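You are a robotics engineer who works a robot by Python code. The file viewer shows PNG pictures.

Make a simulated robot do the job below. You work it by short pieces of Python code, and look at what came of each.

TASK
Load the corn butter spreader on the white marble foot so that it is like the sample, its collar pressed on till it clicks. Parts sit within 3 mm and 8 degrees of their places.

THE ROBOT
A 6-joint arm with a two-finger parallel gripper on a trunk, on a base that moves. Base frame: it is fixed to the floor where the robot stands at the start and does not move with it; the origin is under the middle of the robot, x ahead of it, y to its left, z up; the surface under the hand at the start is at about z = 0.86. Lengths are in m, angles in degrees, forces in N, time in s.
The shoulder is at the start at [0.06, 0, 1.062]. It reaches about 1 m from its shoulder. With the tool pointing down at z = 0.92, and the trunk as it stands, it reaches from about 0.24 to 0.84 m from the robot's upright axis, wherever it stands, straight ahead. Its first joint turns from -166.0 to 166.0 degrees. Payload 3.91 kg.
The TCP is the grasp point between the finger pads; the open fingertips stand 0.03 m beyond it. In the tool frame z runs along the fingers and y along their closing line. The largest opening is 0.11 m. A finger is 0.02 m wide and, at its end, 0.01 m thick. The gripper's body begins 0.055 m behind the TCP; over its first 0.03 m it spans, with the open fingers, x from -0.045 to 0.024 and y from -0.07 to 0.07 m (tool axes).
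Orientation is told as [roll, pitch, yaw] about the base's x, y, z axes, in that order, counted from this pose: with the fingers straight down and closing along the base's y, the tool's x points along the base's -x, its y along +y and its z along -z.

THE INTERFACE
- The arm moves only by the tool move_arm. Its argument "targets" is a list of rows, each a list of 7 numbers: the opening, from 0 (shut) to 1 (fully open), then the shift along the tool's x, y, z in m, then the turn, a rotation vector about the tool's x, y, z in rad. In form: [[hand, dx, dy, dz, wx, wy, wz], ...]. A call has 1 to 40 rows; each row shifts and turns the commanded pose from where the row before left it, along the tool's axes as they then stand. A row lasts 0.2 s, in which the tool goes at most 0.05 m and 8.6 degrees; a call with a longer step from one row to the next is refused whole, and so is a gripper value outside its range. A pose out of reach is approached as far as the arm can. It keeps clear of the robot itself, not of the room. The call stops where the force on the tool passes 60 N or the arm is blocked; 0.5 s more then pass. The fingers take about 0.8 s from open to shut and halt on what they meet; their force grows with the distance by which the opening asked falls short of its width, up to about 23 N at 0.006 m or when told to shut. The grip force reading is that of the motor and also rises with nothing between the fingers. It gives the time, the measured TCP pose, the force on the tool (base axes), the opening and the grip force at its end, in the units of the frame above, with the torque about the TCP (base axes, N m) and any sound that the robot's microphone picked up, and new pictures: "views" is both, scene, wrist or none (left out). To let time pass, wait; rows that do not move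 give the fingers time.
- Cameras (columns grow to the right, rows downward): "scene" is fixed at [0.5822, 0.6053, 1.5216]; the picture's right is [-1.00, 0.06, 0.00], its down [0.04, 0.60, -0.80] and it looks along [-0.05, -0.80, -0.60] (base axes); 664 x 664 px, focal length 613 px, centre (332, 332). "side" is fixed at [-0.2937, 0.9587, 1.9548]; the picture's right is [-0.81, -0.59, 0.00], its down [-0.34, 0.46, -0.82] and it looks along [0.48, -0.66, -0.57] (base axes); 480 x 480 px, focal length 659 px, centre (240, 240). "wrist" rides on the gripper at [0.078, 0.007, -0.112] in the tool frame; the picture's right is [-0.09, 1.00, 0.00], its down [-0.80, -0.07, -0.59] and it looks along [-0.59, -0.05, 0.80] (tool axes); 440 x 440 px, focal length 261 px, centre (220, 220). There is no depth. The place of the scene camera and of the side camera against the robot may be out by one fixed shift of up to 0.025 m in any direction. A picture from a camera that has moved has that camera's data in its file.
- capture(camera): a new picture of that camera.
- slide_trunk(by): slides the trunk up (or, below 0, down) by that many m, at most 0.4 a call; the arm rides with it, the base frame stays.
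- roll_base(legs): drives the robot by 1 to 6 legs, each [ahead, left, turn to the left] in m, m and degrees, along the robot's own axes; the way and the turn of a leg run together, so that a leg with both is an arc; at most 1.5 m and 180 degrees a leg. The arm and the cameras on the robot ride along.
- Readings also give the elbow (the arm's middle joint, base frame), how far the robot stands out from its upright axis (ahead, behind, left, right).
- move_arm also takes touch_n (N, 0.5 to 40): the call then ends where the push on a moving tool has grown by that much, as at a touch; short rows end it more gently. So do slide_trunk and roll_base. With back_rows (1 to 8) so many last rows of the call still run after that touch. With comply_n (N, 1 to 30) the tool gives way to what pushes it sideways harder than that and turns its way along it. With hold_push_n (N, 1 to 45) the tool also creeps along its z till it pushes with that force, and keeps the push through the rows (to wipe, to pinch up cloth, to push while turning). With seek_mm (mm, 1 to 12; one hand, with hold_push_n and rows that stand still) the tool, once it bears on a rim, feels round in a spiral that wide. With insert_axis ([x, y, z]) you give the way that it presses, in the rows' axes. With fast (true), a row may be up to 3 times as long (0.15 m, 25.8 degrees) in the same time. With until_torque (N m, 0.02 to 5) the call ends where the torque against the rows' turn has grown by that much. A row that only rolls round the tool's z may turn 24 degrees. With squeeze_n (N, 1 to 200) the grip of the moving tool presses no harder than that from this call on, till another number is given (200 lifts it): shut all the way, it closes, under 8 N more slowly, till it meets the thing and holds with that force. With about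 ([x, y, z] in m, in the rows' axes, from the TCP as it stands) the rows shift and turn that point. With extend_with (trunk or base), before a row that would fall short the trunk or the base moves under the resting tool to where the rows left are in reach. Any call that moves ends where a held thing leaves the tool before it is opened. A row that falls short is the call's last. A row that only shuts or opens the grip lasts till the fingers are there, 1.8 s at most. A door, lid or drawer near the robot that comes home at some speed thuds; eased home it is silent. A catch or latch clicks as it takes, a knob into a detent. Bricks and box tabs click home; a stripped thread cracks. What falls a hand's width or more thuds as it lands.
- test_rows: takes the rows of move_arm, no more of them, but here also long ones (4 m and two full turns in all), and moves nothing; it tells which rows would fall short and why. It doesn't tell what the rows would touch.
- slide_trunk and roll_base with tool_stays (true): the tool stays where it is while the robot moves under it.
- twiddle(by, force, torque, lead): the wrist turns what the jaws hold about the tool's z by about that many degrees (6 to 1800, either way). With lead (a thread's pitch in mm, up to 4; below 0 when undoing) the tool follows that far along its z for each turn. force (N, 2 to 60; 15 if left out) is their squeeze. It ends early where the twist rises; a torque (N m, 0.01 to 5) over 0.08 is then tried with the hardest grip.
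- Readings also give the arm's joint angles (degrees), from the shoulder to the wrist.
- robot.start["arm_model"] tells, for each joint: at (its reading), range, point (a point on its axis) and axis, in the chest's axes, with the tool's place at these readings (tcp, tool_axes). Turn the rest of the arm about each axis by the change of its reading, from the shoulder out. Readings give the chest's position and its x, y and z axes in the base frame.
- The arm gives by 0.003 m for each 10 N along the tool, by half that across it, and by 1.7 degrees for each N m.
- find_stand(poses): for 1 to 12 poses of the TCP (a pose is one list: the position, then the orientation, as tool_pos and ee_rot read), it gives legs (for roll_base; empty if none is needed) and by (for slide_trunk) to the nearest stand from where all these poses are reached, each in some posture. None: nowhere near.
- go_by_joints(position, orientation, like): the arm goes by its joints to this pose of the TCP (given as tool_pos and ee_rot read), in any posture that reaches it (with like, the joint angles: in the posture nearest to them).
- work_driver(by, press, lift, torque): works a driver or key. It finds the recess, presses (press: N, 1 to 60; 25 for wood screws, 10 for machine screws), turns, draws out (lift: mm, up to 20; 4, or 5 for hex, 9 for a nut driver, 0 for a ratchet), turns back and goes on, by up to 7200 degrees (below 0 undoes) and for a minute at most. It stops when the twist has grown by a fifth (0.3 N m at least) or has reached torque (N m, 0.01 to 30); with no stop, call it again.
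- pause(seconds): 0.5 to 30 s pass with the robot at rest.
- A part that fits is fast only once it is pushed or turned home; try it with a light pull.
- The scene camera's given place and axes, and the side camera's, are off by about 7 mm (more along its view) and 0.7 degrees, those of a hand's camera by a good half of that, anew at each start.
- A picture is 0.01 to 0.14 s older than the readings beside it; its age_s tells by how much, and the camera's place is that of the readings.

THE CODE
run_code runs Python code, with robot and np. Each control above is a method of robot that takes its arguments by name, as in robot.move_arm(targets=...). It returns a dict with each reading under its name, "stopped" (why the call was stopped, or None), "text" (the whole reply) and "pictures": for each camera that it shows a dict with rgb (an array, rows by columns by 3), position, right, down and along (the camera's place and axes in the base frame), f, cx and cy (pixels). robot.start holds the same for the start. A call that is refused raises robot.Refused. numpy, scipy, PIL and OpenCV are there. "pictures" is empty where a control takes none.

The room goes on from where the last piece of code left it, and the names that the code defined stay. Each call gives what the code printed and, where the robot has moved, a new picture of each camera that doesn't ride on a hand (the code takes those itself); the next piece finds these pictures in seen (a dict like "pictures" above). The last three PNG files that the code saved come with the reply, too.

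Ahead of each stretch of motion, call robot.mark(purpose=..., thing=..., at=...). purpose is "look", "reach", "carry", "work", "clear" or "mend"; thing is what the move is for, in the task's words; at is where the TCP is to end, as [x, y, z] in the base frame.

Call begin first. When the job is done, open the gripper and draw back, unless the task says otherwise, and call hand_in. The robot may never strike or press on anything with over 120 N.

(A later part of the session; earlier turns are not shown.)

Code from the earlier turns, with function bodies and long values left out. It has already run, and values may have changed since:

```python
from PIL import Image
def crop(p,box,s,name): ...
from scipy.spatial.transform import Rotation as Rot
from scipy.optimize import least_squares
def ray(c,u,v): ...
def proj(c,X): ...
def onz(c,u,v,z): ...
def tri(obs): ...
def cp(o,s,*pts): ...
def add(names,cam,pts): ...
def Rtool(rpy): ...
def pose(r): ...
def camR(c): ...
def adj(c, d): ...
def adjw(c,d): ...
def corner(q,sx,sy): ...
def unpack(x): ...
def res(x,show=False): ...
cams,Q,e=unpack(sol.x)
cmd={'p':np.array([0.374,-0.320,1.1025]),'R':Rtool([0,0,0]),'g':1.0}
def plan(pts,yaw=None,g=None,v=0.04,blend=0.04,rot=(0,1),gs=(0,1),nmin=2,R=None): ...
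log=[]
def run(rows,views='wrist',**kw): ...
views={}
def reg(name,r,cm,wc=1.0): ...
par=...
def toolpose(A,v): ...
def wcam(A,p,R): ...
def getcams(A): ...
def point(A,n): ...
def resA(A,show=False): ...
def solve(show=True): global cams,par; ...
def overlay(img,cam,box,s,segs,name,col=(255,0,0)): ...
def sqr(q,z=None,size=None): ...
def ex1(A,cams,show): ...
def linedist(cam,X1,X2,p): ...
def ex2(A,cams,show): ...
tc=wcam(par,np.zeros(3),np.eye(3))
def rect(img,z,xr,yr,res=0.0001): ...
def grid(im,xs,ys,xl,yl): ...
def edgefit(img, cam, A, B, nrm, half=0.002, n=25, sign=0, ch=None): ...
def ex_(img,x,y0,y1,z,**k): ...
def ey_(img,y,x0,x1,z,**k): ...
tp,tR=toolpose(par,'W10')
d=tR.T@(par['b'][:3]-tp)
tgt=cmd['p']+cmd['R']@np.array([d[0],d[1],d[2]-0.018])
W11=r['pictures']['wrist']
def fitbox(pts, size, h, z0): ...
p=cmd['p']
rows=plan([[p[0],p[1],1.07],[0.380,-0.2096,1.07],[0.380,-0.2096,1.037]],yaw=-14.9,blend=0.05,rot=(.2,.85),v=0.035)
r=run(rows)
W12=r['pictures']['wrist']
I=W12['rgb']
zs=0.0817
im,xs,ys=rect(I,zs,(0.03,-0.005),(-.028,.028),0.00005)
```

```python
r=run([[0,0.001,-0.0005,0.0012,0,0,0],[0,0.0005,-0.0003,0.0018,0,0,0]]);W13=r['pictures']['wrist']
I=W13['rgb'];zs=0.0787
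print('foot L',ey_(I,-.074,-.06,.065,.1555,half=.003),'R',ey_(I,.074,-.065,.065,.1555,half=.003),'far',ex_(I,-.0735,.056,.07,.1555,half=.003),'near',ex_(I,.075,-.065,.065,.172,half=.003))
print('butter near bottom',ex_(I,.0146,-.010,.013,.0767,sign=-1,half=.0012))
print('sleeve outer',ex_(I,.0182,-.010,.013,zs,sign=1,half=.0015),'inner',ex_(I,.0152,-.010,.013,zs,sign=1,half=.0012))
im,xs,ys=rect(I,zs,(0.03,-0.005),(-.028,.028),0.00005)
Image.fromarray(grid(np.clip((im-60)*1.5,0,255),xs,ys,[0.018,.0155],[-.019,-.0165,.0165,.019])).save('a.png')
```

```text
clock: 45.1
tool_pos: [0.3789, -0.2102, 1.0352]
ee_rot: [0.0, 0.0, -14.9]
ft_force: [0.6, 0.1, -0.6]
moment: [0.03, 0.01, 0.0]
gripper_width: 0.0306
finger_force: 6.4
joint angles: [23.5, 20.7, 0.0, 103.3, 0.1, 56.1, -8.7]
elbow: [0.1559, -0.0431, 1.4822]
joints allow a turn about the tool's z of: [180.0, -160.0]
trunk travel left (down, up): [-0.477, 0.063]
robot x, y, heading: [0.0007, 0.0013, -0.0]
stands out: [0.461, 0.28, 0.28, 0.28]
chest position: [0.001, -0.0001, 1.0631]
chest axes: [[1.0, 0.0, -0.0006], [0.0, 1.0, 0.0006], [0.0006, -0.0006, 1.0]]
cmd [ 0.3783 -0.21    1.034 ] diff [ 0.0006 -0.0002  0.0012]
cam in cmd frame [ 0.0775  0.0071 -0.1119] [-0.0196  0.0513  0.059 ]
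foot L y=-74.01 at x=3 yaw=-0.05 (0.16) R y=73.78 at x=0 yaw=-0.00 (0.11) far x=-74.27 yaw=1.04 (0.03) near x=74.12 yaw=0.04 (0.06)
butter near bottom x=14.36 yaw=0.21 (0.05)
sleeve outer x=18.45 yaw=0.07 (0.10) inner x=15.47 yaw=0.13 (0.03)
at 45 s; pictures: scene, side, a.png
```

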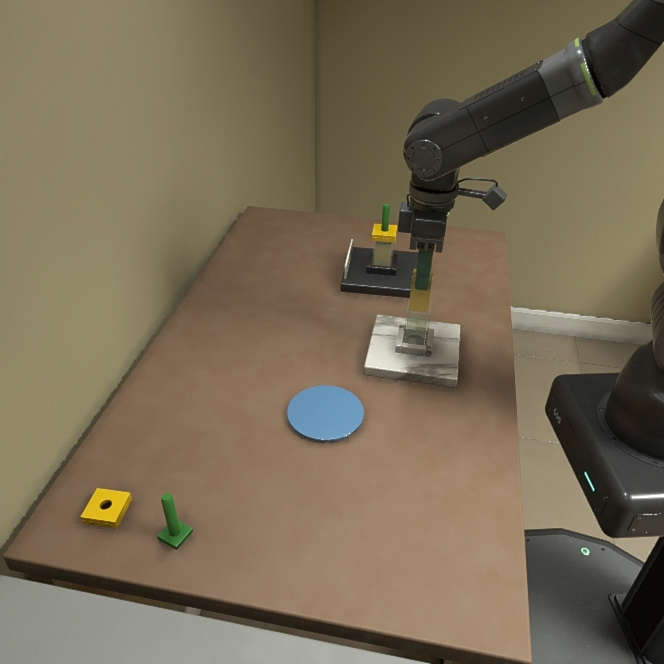

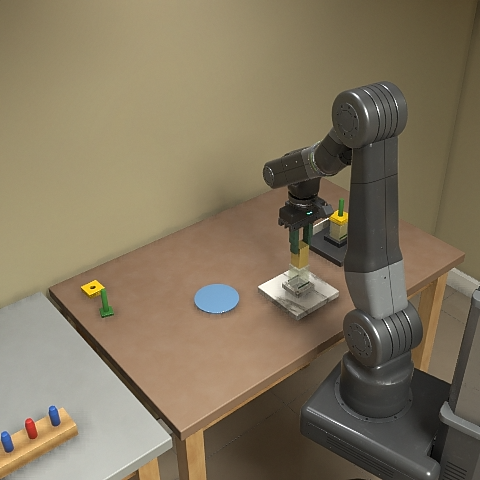

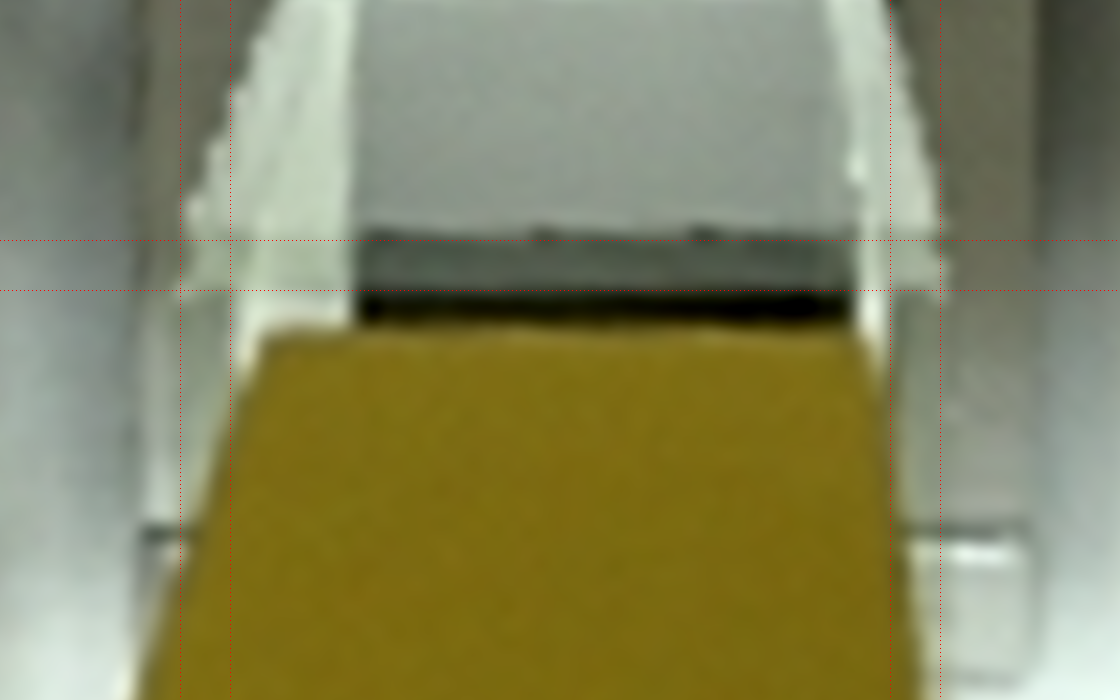

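```python
rows=[[0,0.0001,-0.0001,0.002,0,0,0],[0,0,0,0.003,0,0,0]]+[[0,0,0,0.005,0,0,0]]*7+[[0,0,0,0.004,0,0,0],[0,0,0,0.003,0,0,0]]
r=run(rows,touch_n=3);W14=r['pictures']['wrist'];print(r['stopped'])
crop(W14,(150,110,300,250),7,'a.png')
crop(robot.capture(camera='scene')['pictures']['scene'],(390,270,450,360),12,'b.png')
```

```text
clock: 48.2
tool_pos: [0.3794, -0.2107, 0.9876]
ee_rot: [0.1, 0.0, -14.9]
ft_force: [0.4, 1.4, 1.7]
moment: [0.07, -0.03, -0.01]
gripper_width: 0.0306
finger_force: 6.9
joint angles: [23.7, 25.8, 0.0, 106.2, 0.2, 48.1, -9.0]
elbow: [0.1911, -0.0577, 1.4717]
joints allow a turn about the tool's z of: [180.0, -160.0]
trunk travel left (down, up): [-0.477, 0.063]
robot x, y, heading: [0.0007, 0.0013, -0.0]
stands out: [0.462, 0.28, 0.28, 0.28]
chest position: [0.001, 0.0, 1.0632]
chest axes: [[1.0, 0.0, -0.0005], [0.0, 1.0, 0.0005], [0.0005, -0.0005, 1.0]]
stopped in row 11: the force on the tool changed by as much as was asked; the commanded pose now lies on the row's line, as far along as the tool got
cmd [ 0.3782 -0.2101  0.987 ] diff [ 0.0012 -0.0006  0.0006]
cam in cmd frame [ 0.078   0.0069 -0.1133] [-0.0676  0.0578 -0.0253]
stopped in row 11: the force on the tool changed by as much as was asked; the commanded pose now lies on the row's line, as far along as the tool got
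at 48 s; pictures: scene, side, a.png, b.png
```

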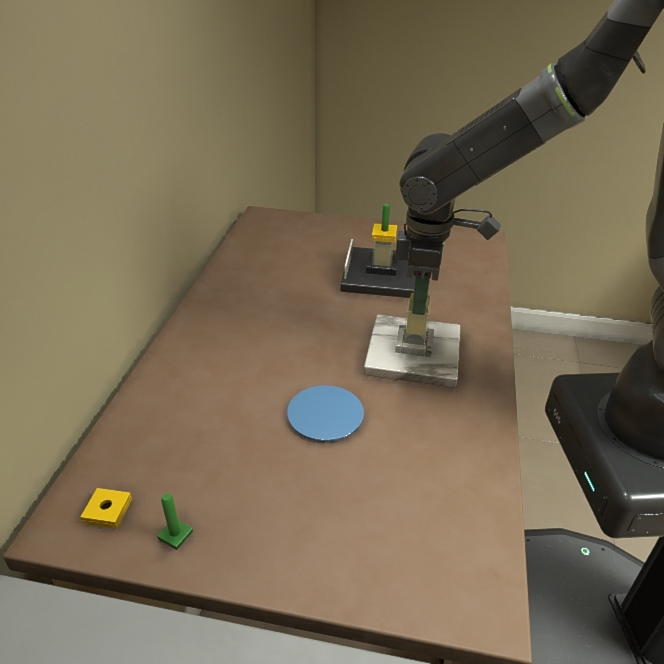

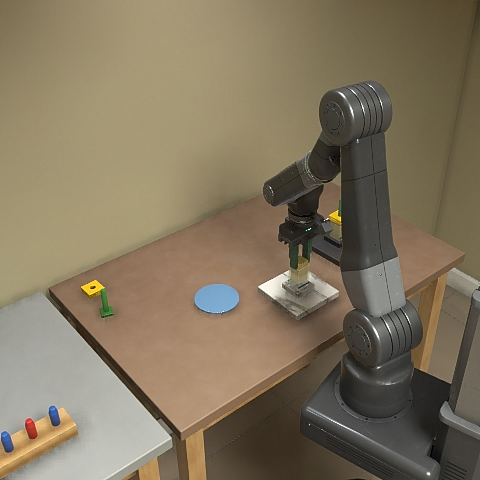

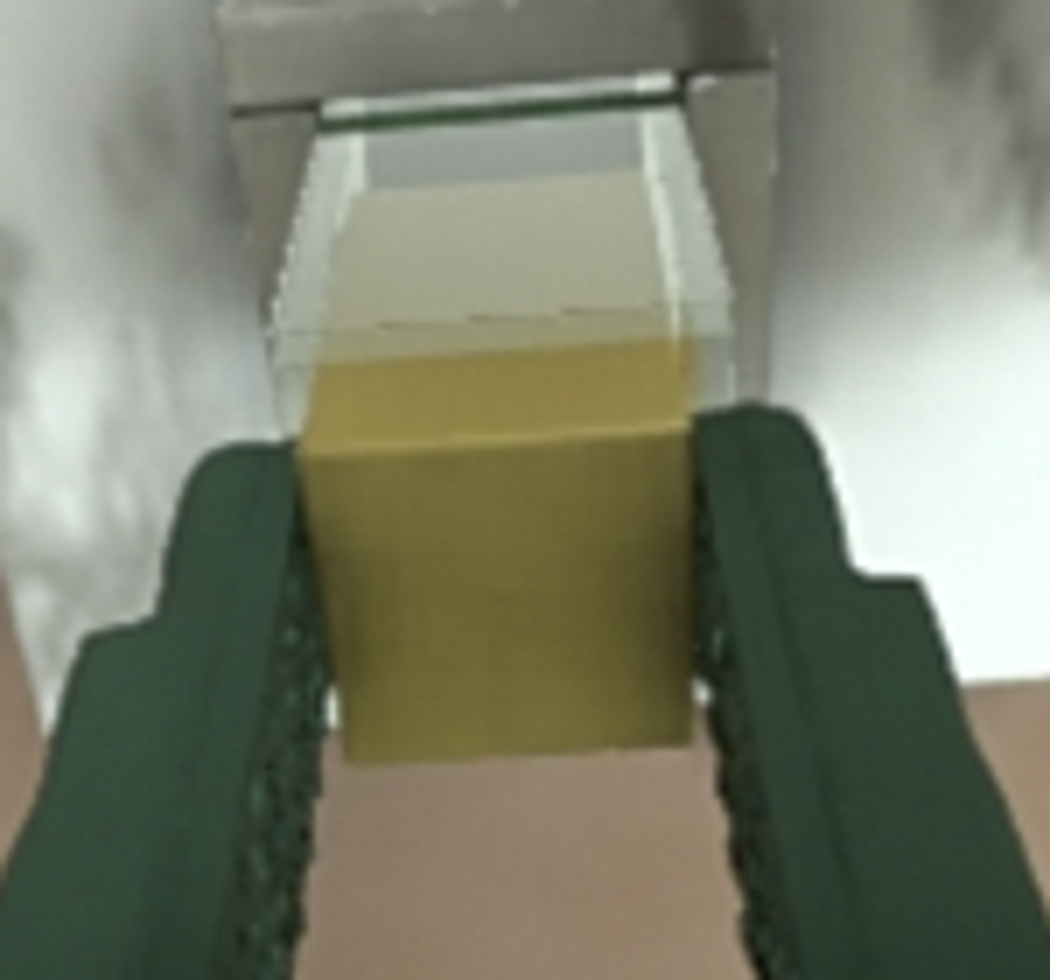

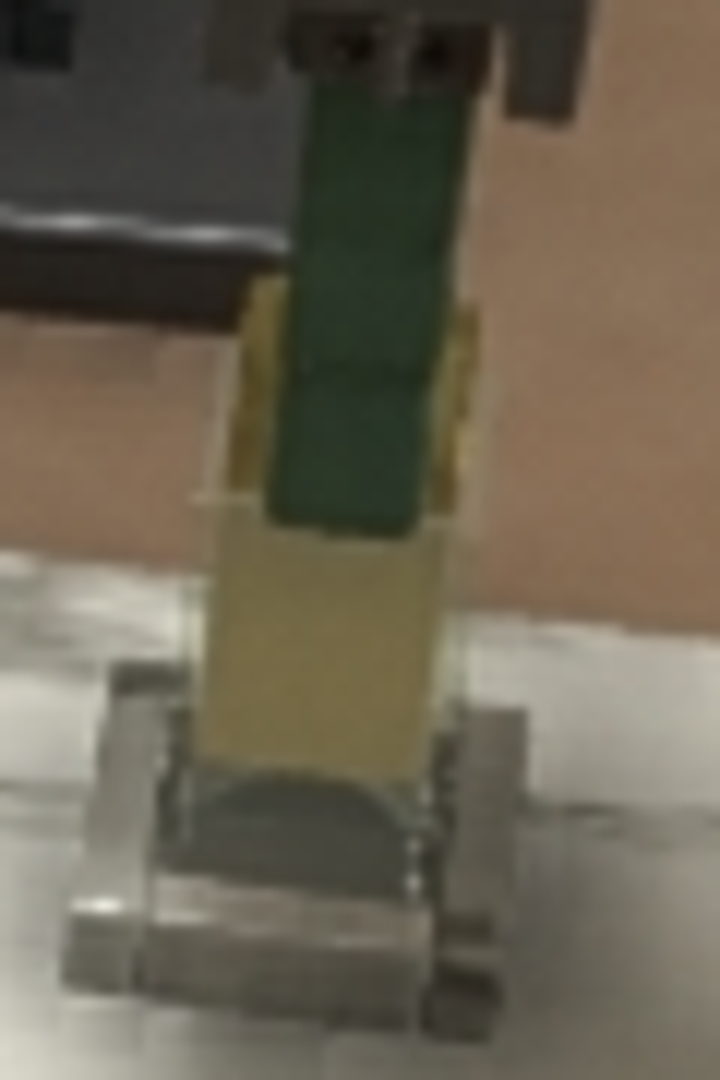

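```python
cmd['p'][2]=0.9875
robot.mark(purpose='clear',thing='butter',at=[0.3785,-0.21,1.02])
r=run([[0.27,0,0,-0.0012,0,0,0],[0.4,0,0,0,0,0,0],[0.4,0,0,0,0,0,0]],squeeze_n=20);W15=r['pictures']['wrist'];reg('W15',*log[-1])
c=wcam(par,views['W15']['p'],views['W15']['R'])
overlay(W15['rgb'],c,(150,100,300,240),7,sqr(par['f'],0.938,.0307),'a.png')
overlay(robot.capture(camera='scene')['pictures']['scene']['rgb'],cams['S'],(390,270,450,360),12,sqr(par['f'],0.938,.0307),'b.png')
```

```text
clock: 49.2
tool_pos: [0.3788, -0.2091, 0.9882]
ee_rot: [0.1, 0.1, -14.9]
ft_force: [-0.4, 0.2, -0.2]
mean force: [-0.12, -0.34, -0.06]
moment: [0.03, 0.01, -0.01]
gripper_width: 0.0445
finger_force: 0.0
joint angles: [23.6, 25.6, 0.0, 106.3, 0.2, 48.2, -8.9]
elbow: [0.1889, -0.0566, 1.4715]
joints allow a turn about the tool's z of: [180.0, -160.0]
trunk travel left (down, up): [-0.477, 0.063]
robot x, y, heading: [0.0007, 0.0013, -0.0]
stands out: [0.462, 0.28, 0.28, 0.28]
chest position: [0.001, -0.0001, 1.0631]
chest axes: [[1.0, 0.0, -0.0006], [0.0, 1.0, 0.0006], [0.0006, -0.0006, 1.0]]
cmd [ 0.3782 -0.2101  0.9887] diff [ 0.0006  0.001  -0.0005]
cam in cmd frame [ 0.0788  0.0078 -0.1118] [-0.1115  0.0366 -0.0293]
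at 49 s; pictures: scene, side, a.png, b.png
```

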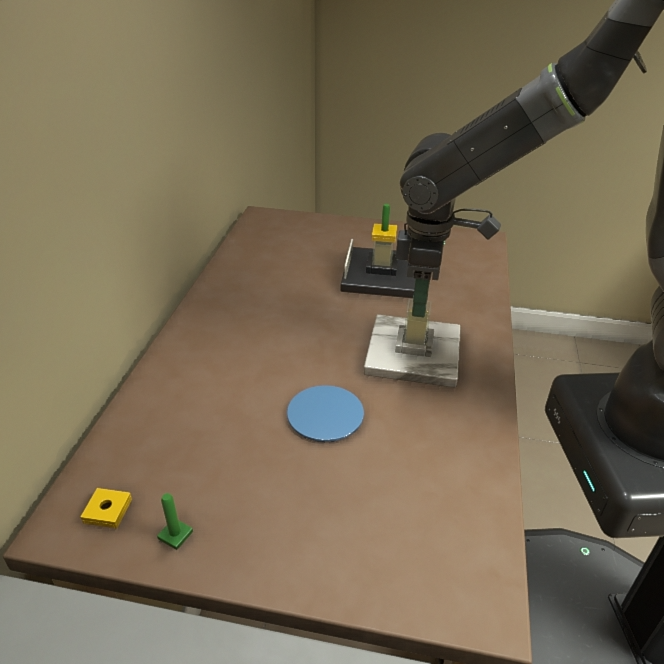

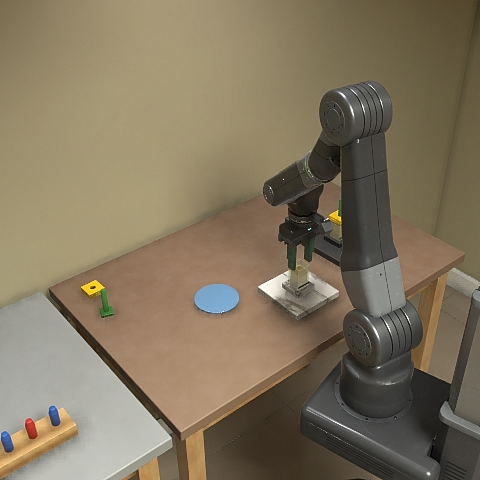

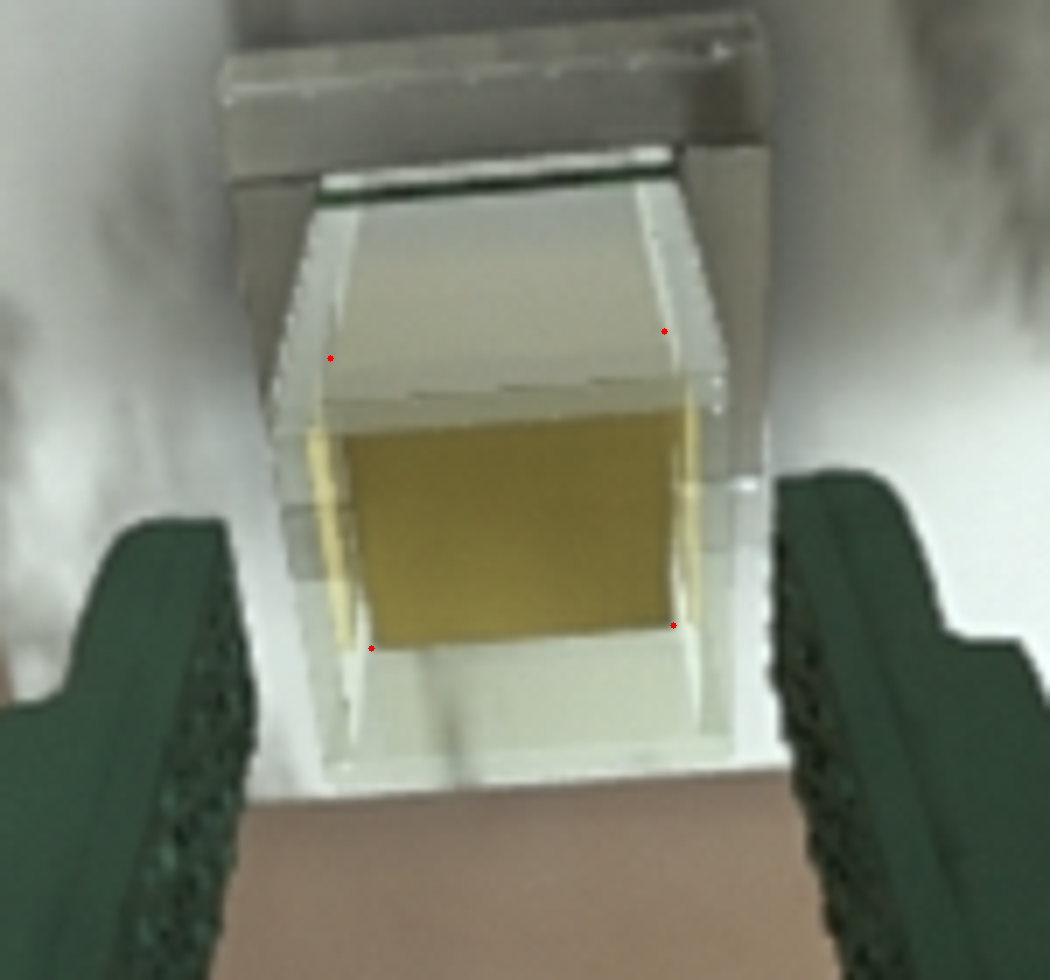

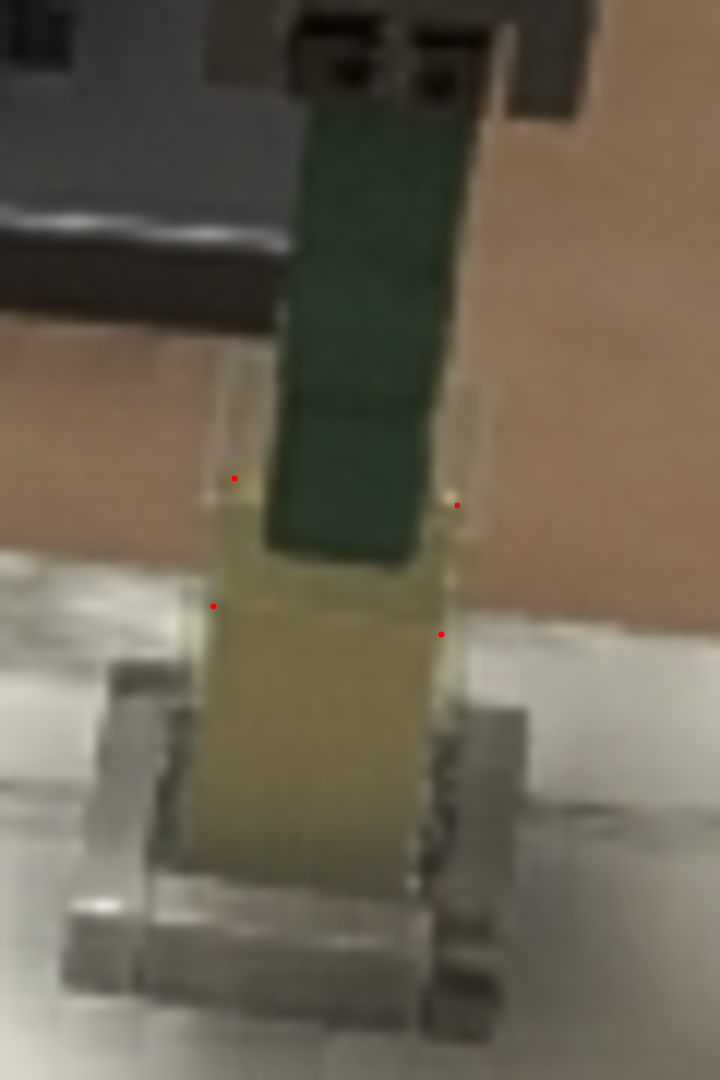

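```python
Pq=par['p'].copy()
robot.mark(purpose='reach',thing='green plunger',at=[float(Pq[0]),float(Pq[1]),0.93])
p=cmd['p']
rows=plan([[p[0],p[1],1.025],[Pq[0],Pq[1],1.015],[Pq[0],Pq[1],0.973]],yaw=-33.5,blend=0.04,rot=(.1,.9))
r=run(rows);W16=r['pictures']['wrist'];reg('W16',*log[-1])
c=wcam(par,views['W16']['p'],views['W16']['R'])
overlay(W16['rgb'],c,(180,105,270,205),10,sqr(par['p'])+[point(par,'prod')],'a.png');overlay(W16['rgb'],c,(0,0,440,300),3,sqr(par['c']),'b.png')
```

```text
clock: 54.1
tool_pos: [0.7356, 0.1296, 0.9741]
ee_rot: [0.1, -0.1, -33.8]
ft_force: [-0.1, 0.0, -0.2]
moment: [-0.01, 0.0, 0.01]
gripper_width: 0.0445
finger_force: 0.1
joint angles: [-16.2, 59.9, 0.0, 45.1, 0.0, 74.8, 50.0]
elbow: [0.392, 0.0971, 1.3211]
joints allow a turn about the tool's z of: [120.0, -220.0]
trunk travel left (down, up): [-0.477, 0.063]
robot x, y, heading: [0.0007, 0.0013, -0.0]
stands out: [0.787, 0.28, 0.28, 0.28]
chest position: [0.0019, 0.001, 1.0609]
chest axes: [[1.0, 0.0, -0.0019], [0.0, 1.0, -0.0006], [0.0019, 0.0006, 1.0]]
cmd [0.7349 0.1305 0.973 ] diff [ 0.0007 -0.0009  0.0011]
cam in cmd frame [ 0.077   0.0072 -0.1123] [-0.1933 -0.1598  0.3559]
at 54 s; pictures: scene, side, a.png, b.png
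```

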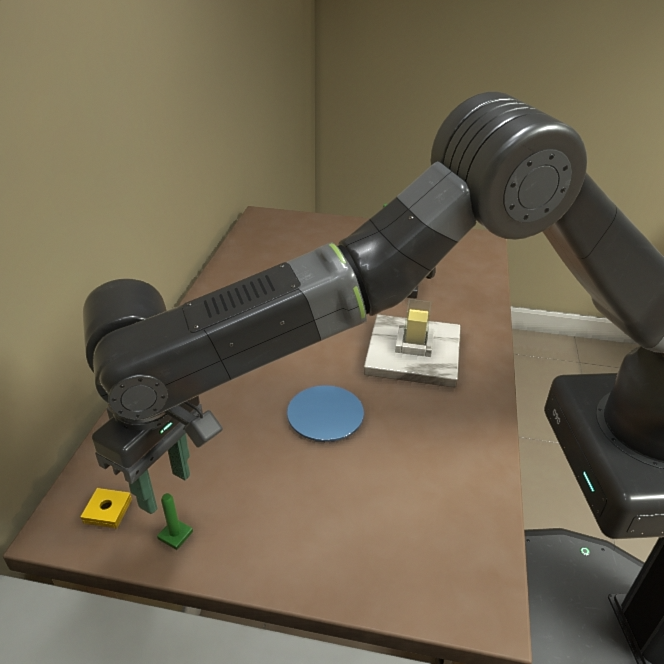

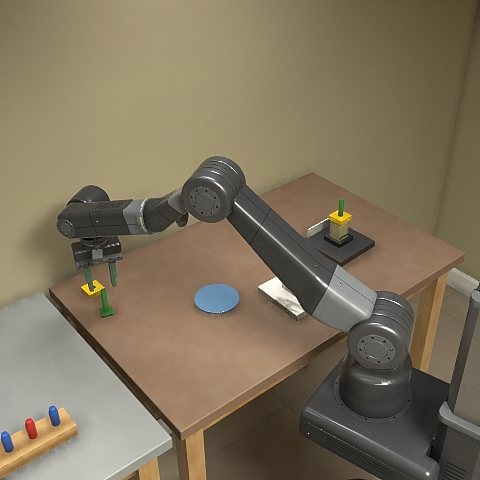

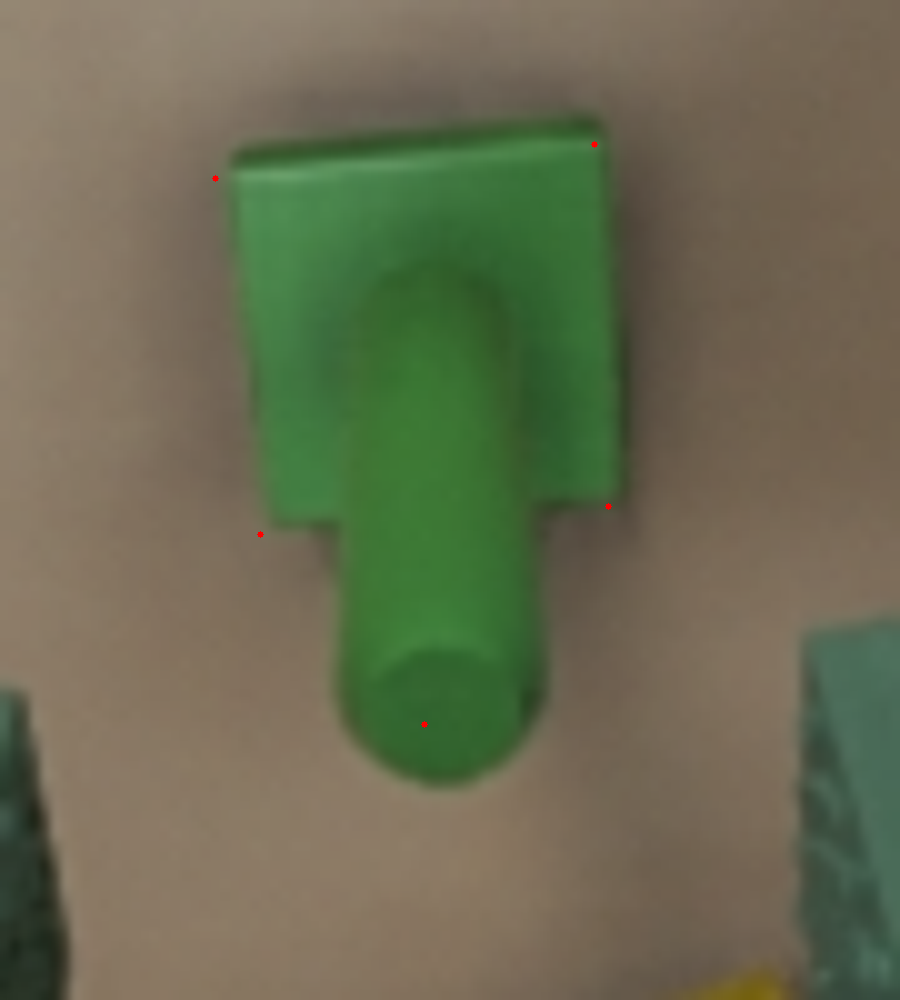

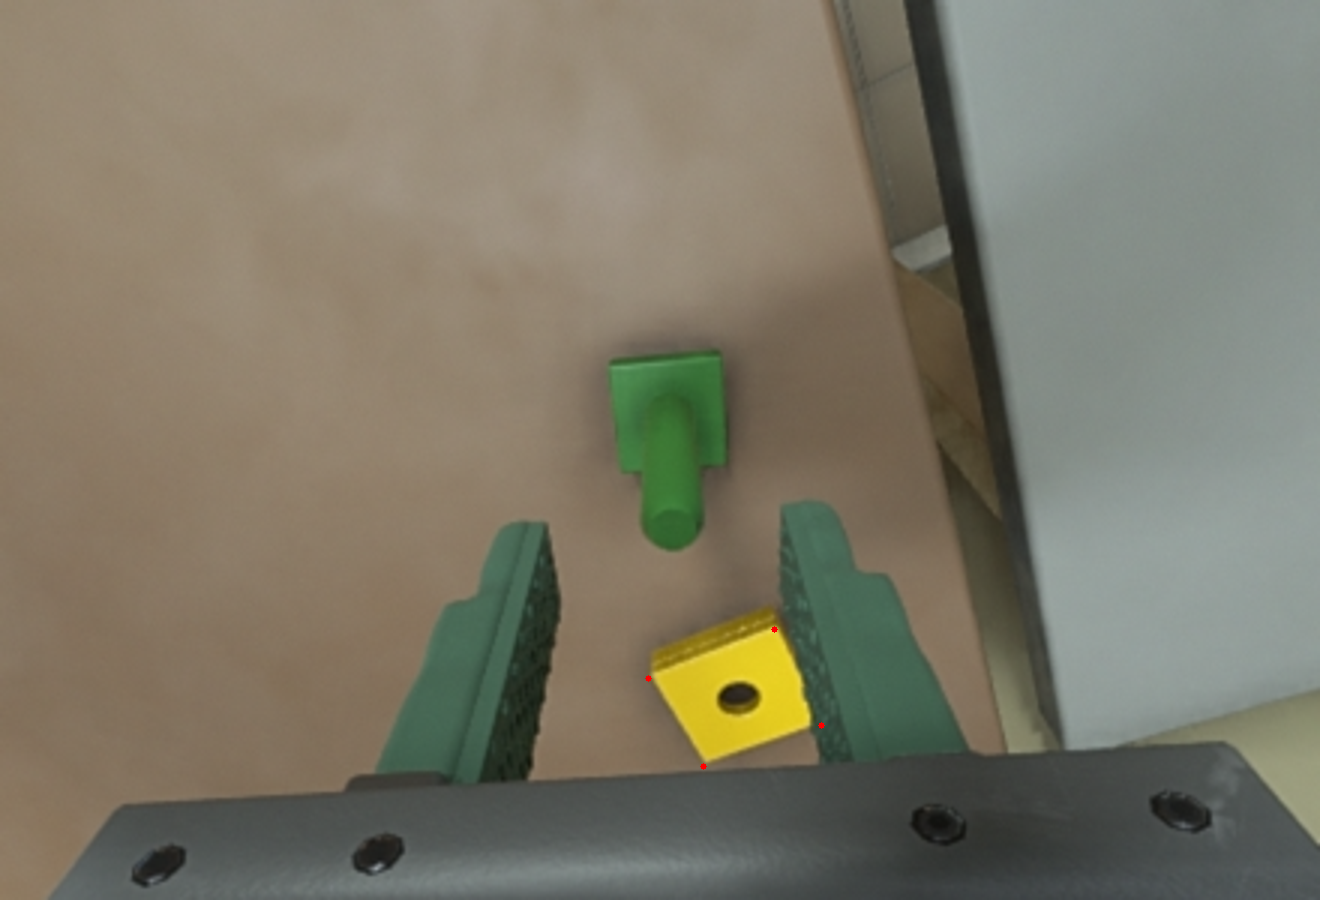

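```python
add(['p--','p-+','p++','p+-','prod'],'W16',cp((180,105),10,(230,169),(607,135),(623,499),(272,529),(444,717)))
add(['c--','c+-'],'W16',cp((0,0),3,(651,676),(707,764)))
import io,contextlib
with contextlib.redirect_stdout(io.StringIO()): solve(False)
print(par['p'],par['c'],par['prod'],par['M'])
tp,tR=toolpose(par,'W16');d=tR.T@(point(par,'prod')-tp);print('rod top in tool',d,'plate',tR.T@(par['p'][:3]-tp),'yaw',np.degrees(par['p'][3]-np.arctan2(-tR[1,0],-tR[0,0])))
assert abs(d[0])<.003 and abs(d[1])<.003 and .034<d[2]<.042
tgt=cmd['p']+cmd['R']@np.array([d[0],d[1],d[2]+0.003])
rows=plan([tgt],g=0.24,v=0.015,gs=(.2,1))+[[0,0,0,0,0,0,0]]
r=run(rows,squeeze_n=15);W17=r['pictures']['wrist'];reg('W17',*log[-1])
crop(W17,(170,115,280,235),9,'a.png')
```

```text
[ 0.7351  0.1311  0.8665 -0.5837  0.0308] [ 0.8272  0.09    0.873  -0.2128  0.0461] [0.9354] [-0.0011 -0.0019  0.0011  0.0011 -0.0002 -0.0059]
rod top in tool [0.0012 0.0014 0.0382] plate [0.0013 0.0013 0.1071] yaw 0.28623639146904084
clock: 56.4
tool_pos: [0.7357, 0.1316, 0.9298]
ee_rot: [-0.2, -0.3, -33.7]
ft_force: [0.4, 0.2, 0.1]
moment: [0.03, 0.02, 0.01]
gripper_width: 0.0131
finger_force: 14.9
joint angles: [-16.6, 62.7, 0.0, 46.6, -0.2, 70.5, 50.4]
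elbow: [0.4024, 0.1012, 1.3026]
joints allow a turn about the tool's z of: [120.0, -220.0]
trunk travel left (down, up): [-0.477, 0.063]
robot x, y, heading: [0.0007, 0.0013, -0.0]
stands out: [0.786, 0.28, 0.28, 0.28]
chest position: [0.0019, 0.0011, 1.0609]
chest axes: [[1.0, 0.0, -0.0019], [0.0, 1.0, -0.0007], [0.0019, 0.0007, 1.0]]
cmd [0.7347 0.1323 0.9318] diff [ 0.001  -0.0007 -0.002 ]
cam in cmd frame [ 0.0789  0.0074 -0.1122] [ 0.0805 -0.3058  0.2648]
at 56 s; pictures: scene, side, a.png
```

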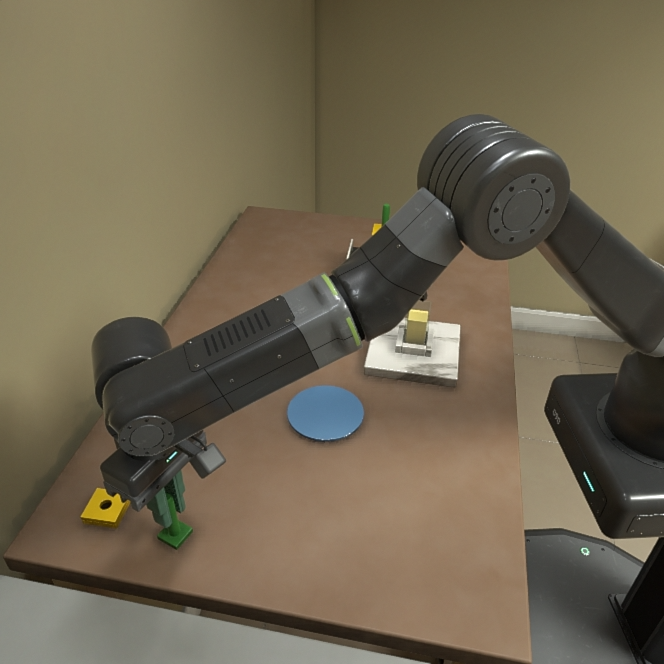

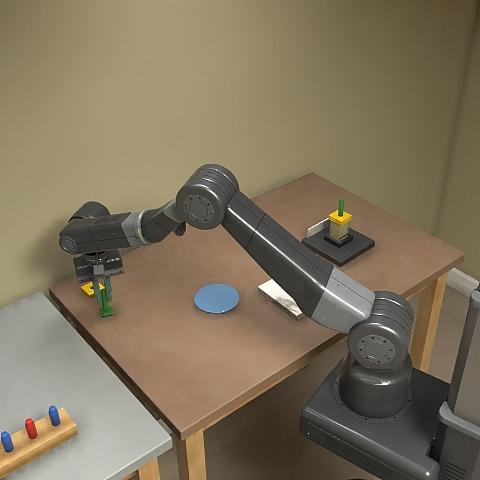

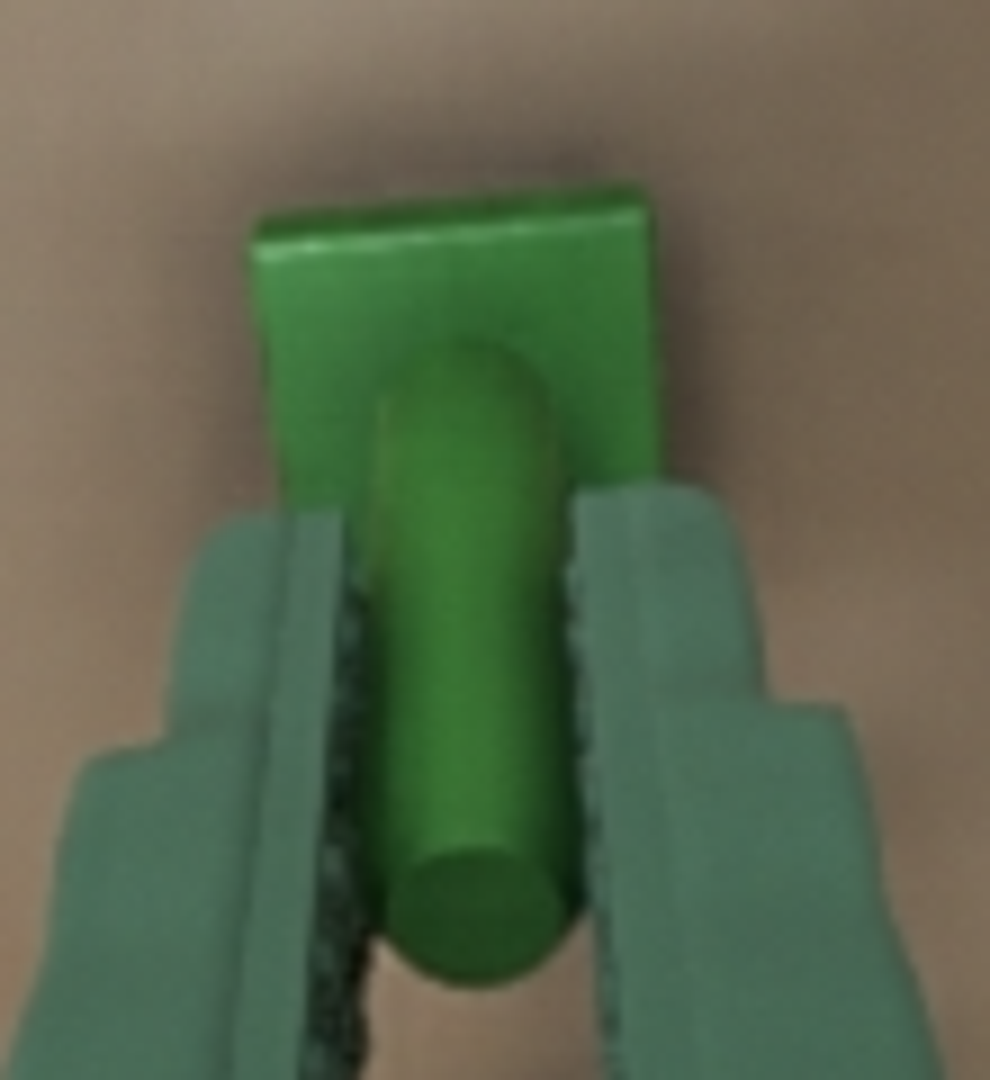

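```python
I=W17['rgb'];zb=0.0703
print('near bottom',ex_(I,.0154,-.013,.013,zb,sign=1,half=.0015),'L',ey_(I,-.0154,-.004,.012,zb-.0058,sign=-1,ch=[1,-.5,0]),'R',ey_(I,.0154,-.004,.012,zb-.0058,sign=1,ch=[1,-.5,0]))
print('rod top',onz(tc,*cp((170,115),9,(474,917))[0],zb-.0746))
c,_=edgefit(I,tc,(.0154,-.013,zb),(.0154,.013,zb),(1,0,0),sign=1,half=.0015);ox=c.mean();oyaw=np.degrees(-(c[1]-c[0])/.026)
assert abs(ox)<.002 and abs(oyaw)<3
Rf=Rtool([0,0,-14.9]);MO=np.array([0.3783,-0.21,0])+Rf@np.array([-0.0008,0.0002,0])
T=MO-Rf@np.array([ox,0,0]);print(T,oyaw)
robot.mark(purpose='carry',thing='green plunger onto the butter in the sleeve',at=[float(T[0]),float(T[1]),1.009])
p=cmd['p']
rows=plan([[p[0],p[1],1.03],[T[0],T[1],1.075],[T[0],T[1],1.033]],yaw=-14.9+oyaw,blend=0.05,rot=(.15,.85))
r=run(rows);W18=r['pictures']['wrist'];reg('W18',*log[-1])
I=W18['rgb'];zs=0.0770
print('foot L',ey_(I,-.074,-.06,.065,.1545,half=.003),'R',ey_(I,.074,-.065,.065,.1545,half=.003),'far',ex_(I,-.0735,.05,.07,.1545,half=.003),'near',ex_(I,.075,-.065,.065,.171,half=.003))
print('near bottom',ex_(I,.0154,-.013,.013,zb,sign=1,half=.0015),'L',ey_(I,-.0154,-.004,.012,zb-.0058,sign=-1),'R',ey_(I,.0154,-.004,.012,zb-.0058,sign=1))
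im,xs,ys=rect(I,zs,(0.03,-0.005),(-.028,.028),0.00005)
Image.fromarray(grid(np.clip((im-40)*1.4,0,255),xs,ys,[0.019,.0165],[-.019,-.0165,.0165,.019])).save('a.png')
crop(W18,(170,115,280,235),9,'b.png')
```

```text
near bottom x=15.60 yaw=-0.04 (0.07) L y=-15.72 at x=4 yaw=-1.09 (0.05) R y=15.42 at x=4 yaw=-0.64 (0.09)
rod top [ 0.0005  0.0001 -0.0043]
[ 0.3793 -0.2101  0.    ] -0.037054478896237746
clock: 61.6
tool_pos: [0.3811, -0.2092, 1.0335]
ee_rot: [0.0, 0.0, -15.1]
ft_force: [0.4, 0.2, -0.7]
moment: [-0.03, 0.03, -0.01]
gripper_width: 0.0131
finger_force: 14.5
joint angles: [23.3, 20.7, 0.0, 103.3, -0.1, 55.9, -8.3]
elbow: [0.1567, -0.0408, 1.4804]
joints allow a turn about the tool's z of: [180.0, -160.0]
trunk travel left (down, up): [-0.477, 0.063]
robot x, y, heading: [0.0007, 0.0013, -0.0]
stands out: [0.461, 0.28, 0.28, 0.28]
chest position: [0.0003, -0.0004, 1.0627]
chest axes: [[1.0, 0.0, -0.0006], [0.0, 1.0, 0.0005], [0.0006, -0.0005, 1.0]]
cmd [ 0.3793 -0.2101  1.033 ] diff [0.0018 0.0009 0.0005]
cam in cmd frame [ 0.078   0.0081 -0.1127] [ 0.0543 -0.0591  0.0946]
foot L y=-73.52 at x=3 yaw=-0.20 (0.12) R y=74.49 at x=0 yaw=-0.12 (0.10) far x=-73.29 yaw=-0.30 (0.09) near x=75.22 yaw=-0.07 (0.04)
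near bottom x=15.48 yaw=-0.68 (0.12) L y=-15.48 at x=4 yaw=-0.70 (0.04) R y=15.03 at x=4 yaw=0.30 (0.04)
at 62 s; pictures: scene, side, a.png, b.png
```

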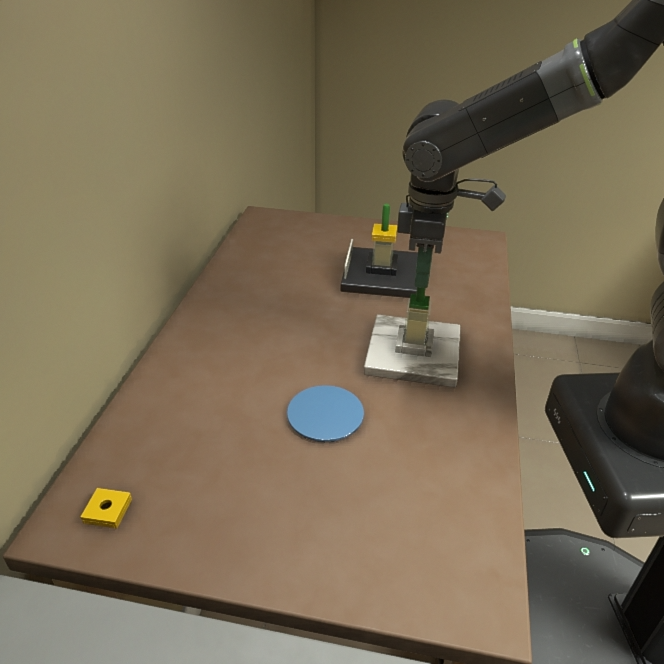

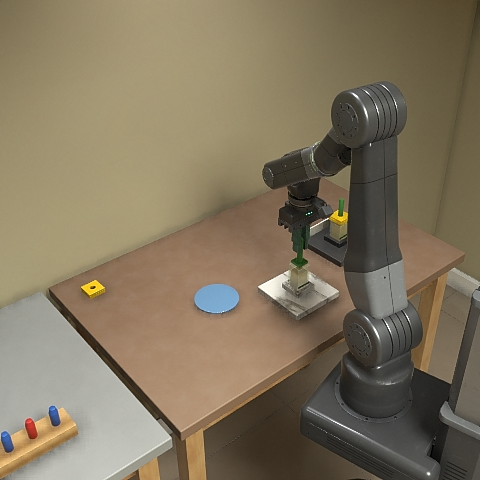

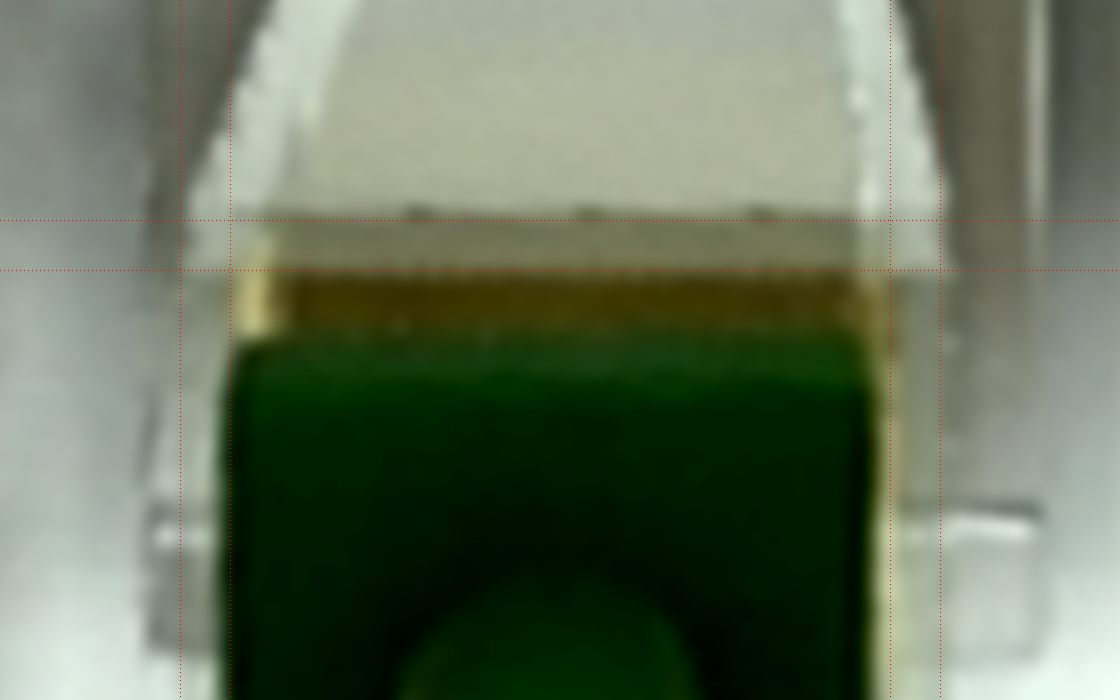

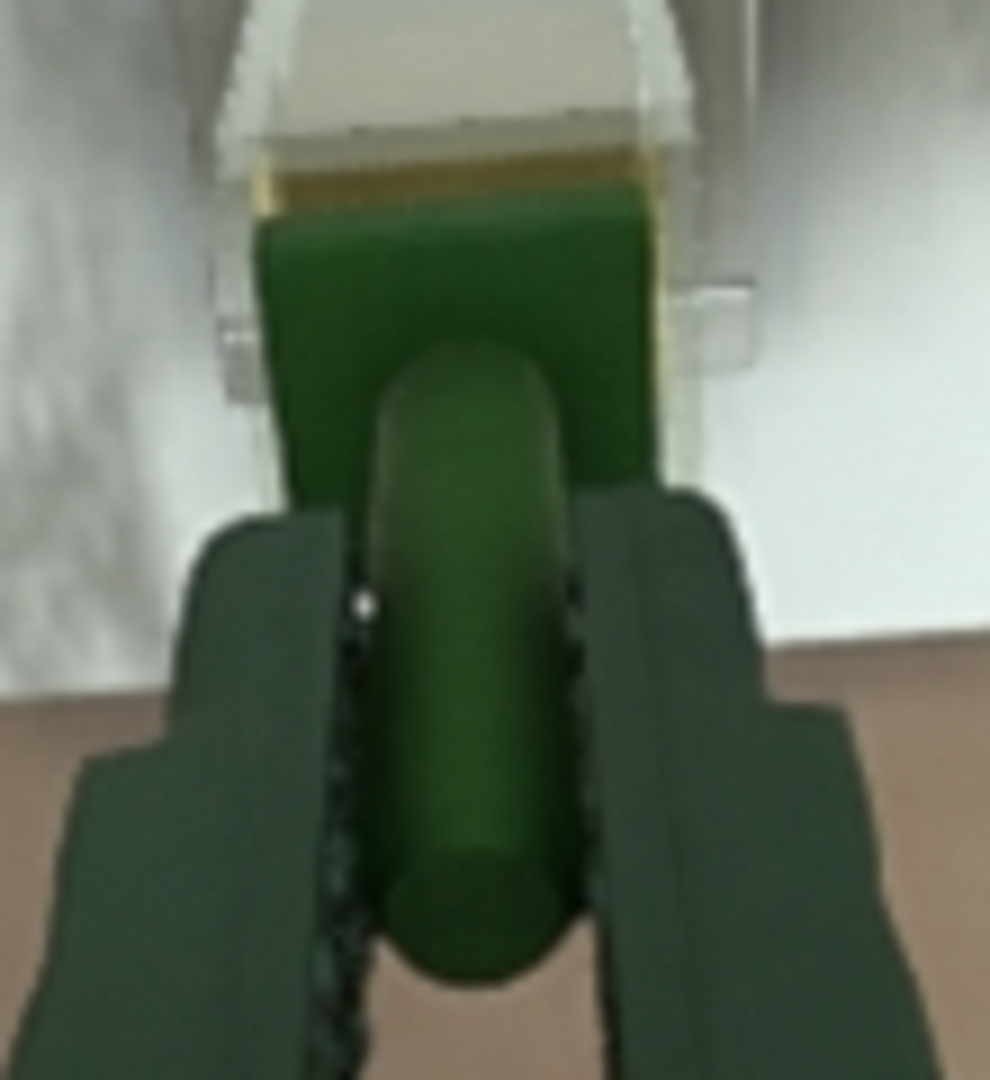

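```python
rows=[[0,0.0001,0.0005,0.002,0,0,0],[0,0,0.0002,0.003,0,0,0]]+[[0,0,0,0.004,0,0,0]]*4+[[0,0,0,0.002,0,0,0]]+[[0,0,0,0.0012,0,0,0]]*5
r=run(rows,touch_n=2.5);W19=r['pictures']['wrist'];print(r['stopped'])
crop(W19,(160,110,290,240),8,'a.png')
```

```text
clock: 63.9
tool_pos: [0.3794, -0.2083, 1.0118]
ee_rot: [-0.1, 0.0, -15.1]
ft_force: [0.5, -1.0, 0.5]
moment: [-0.02, 0.0, 0.0]
gripper_width: 0.0131
finger_force: 15.0
joint angles: [23.3, 23.0, 0.0, 104.9, -0.1, 52.0, -8.2]
elbow: [0.1724, -0.0477, 1.4797]
joints allow a turn about the tool's z of: [180.0, -160.0]
trunk travel left (down, up): [-0.477, 0.063]
robot x, y, heading: [0.0007, 0.0013, -0.0]
stands out: [0.462, 0.28, 0.28, 0.28]
chest position: [0.0003, -0.0005, 1.0627]
chest axes: [[1.0, 0.0, -0.0005], [0.0, 1.0, 0.0005], [0.0005, -0.0005, 1.0]]
stopped in row 9: the force on the tool changed by as much as was asked; the commanded pose now lies on the row's line, as far along as the tool got
cmd [ 0.3794 -0.2094  1.004 ] diff [-0.      0.0011  0.0078]
cam in cmd frame [ 0.0799  0.0074 -0.1187] [0.0725 0.001  0.1397]
stopped in row 9: the force on the tool changed by as much as was asked; the commanded pose now lies on the row's line, as far along as the tool got
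at 64 s; pictures: scene, side, a.png
```

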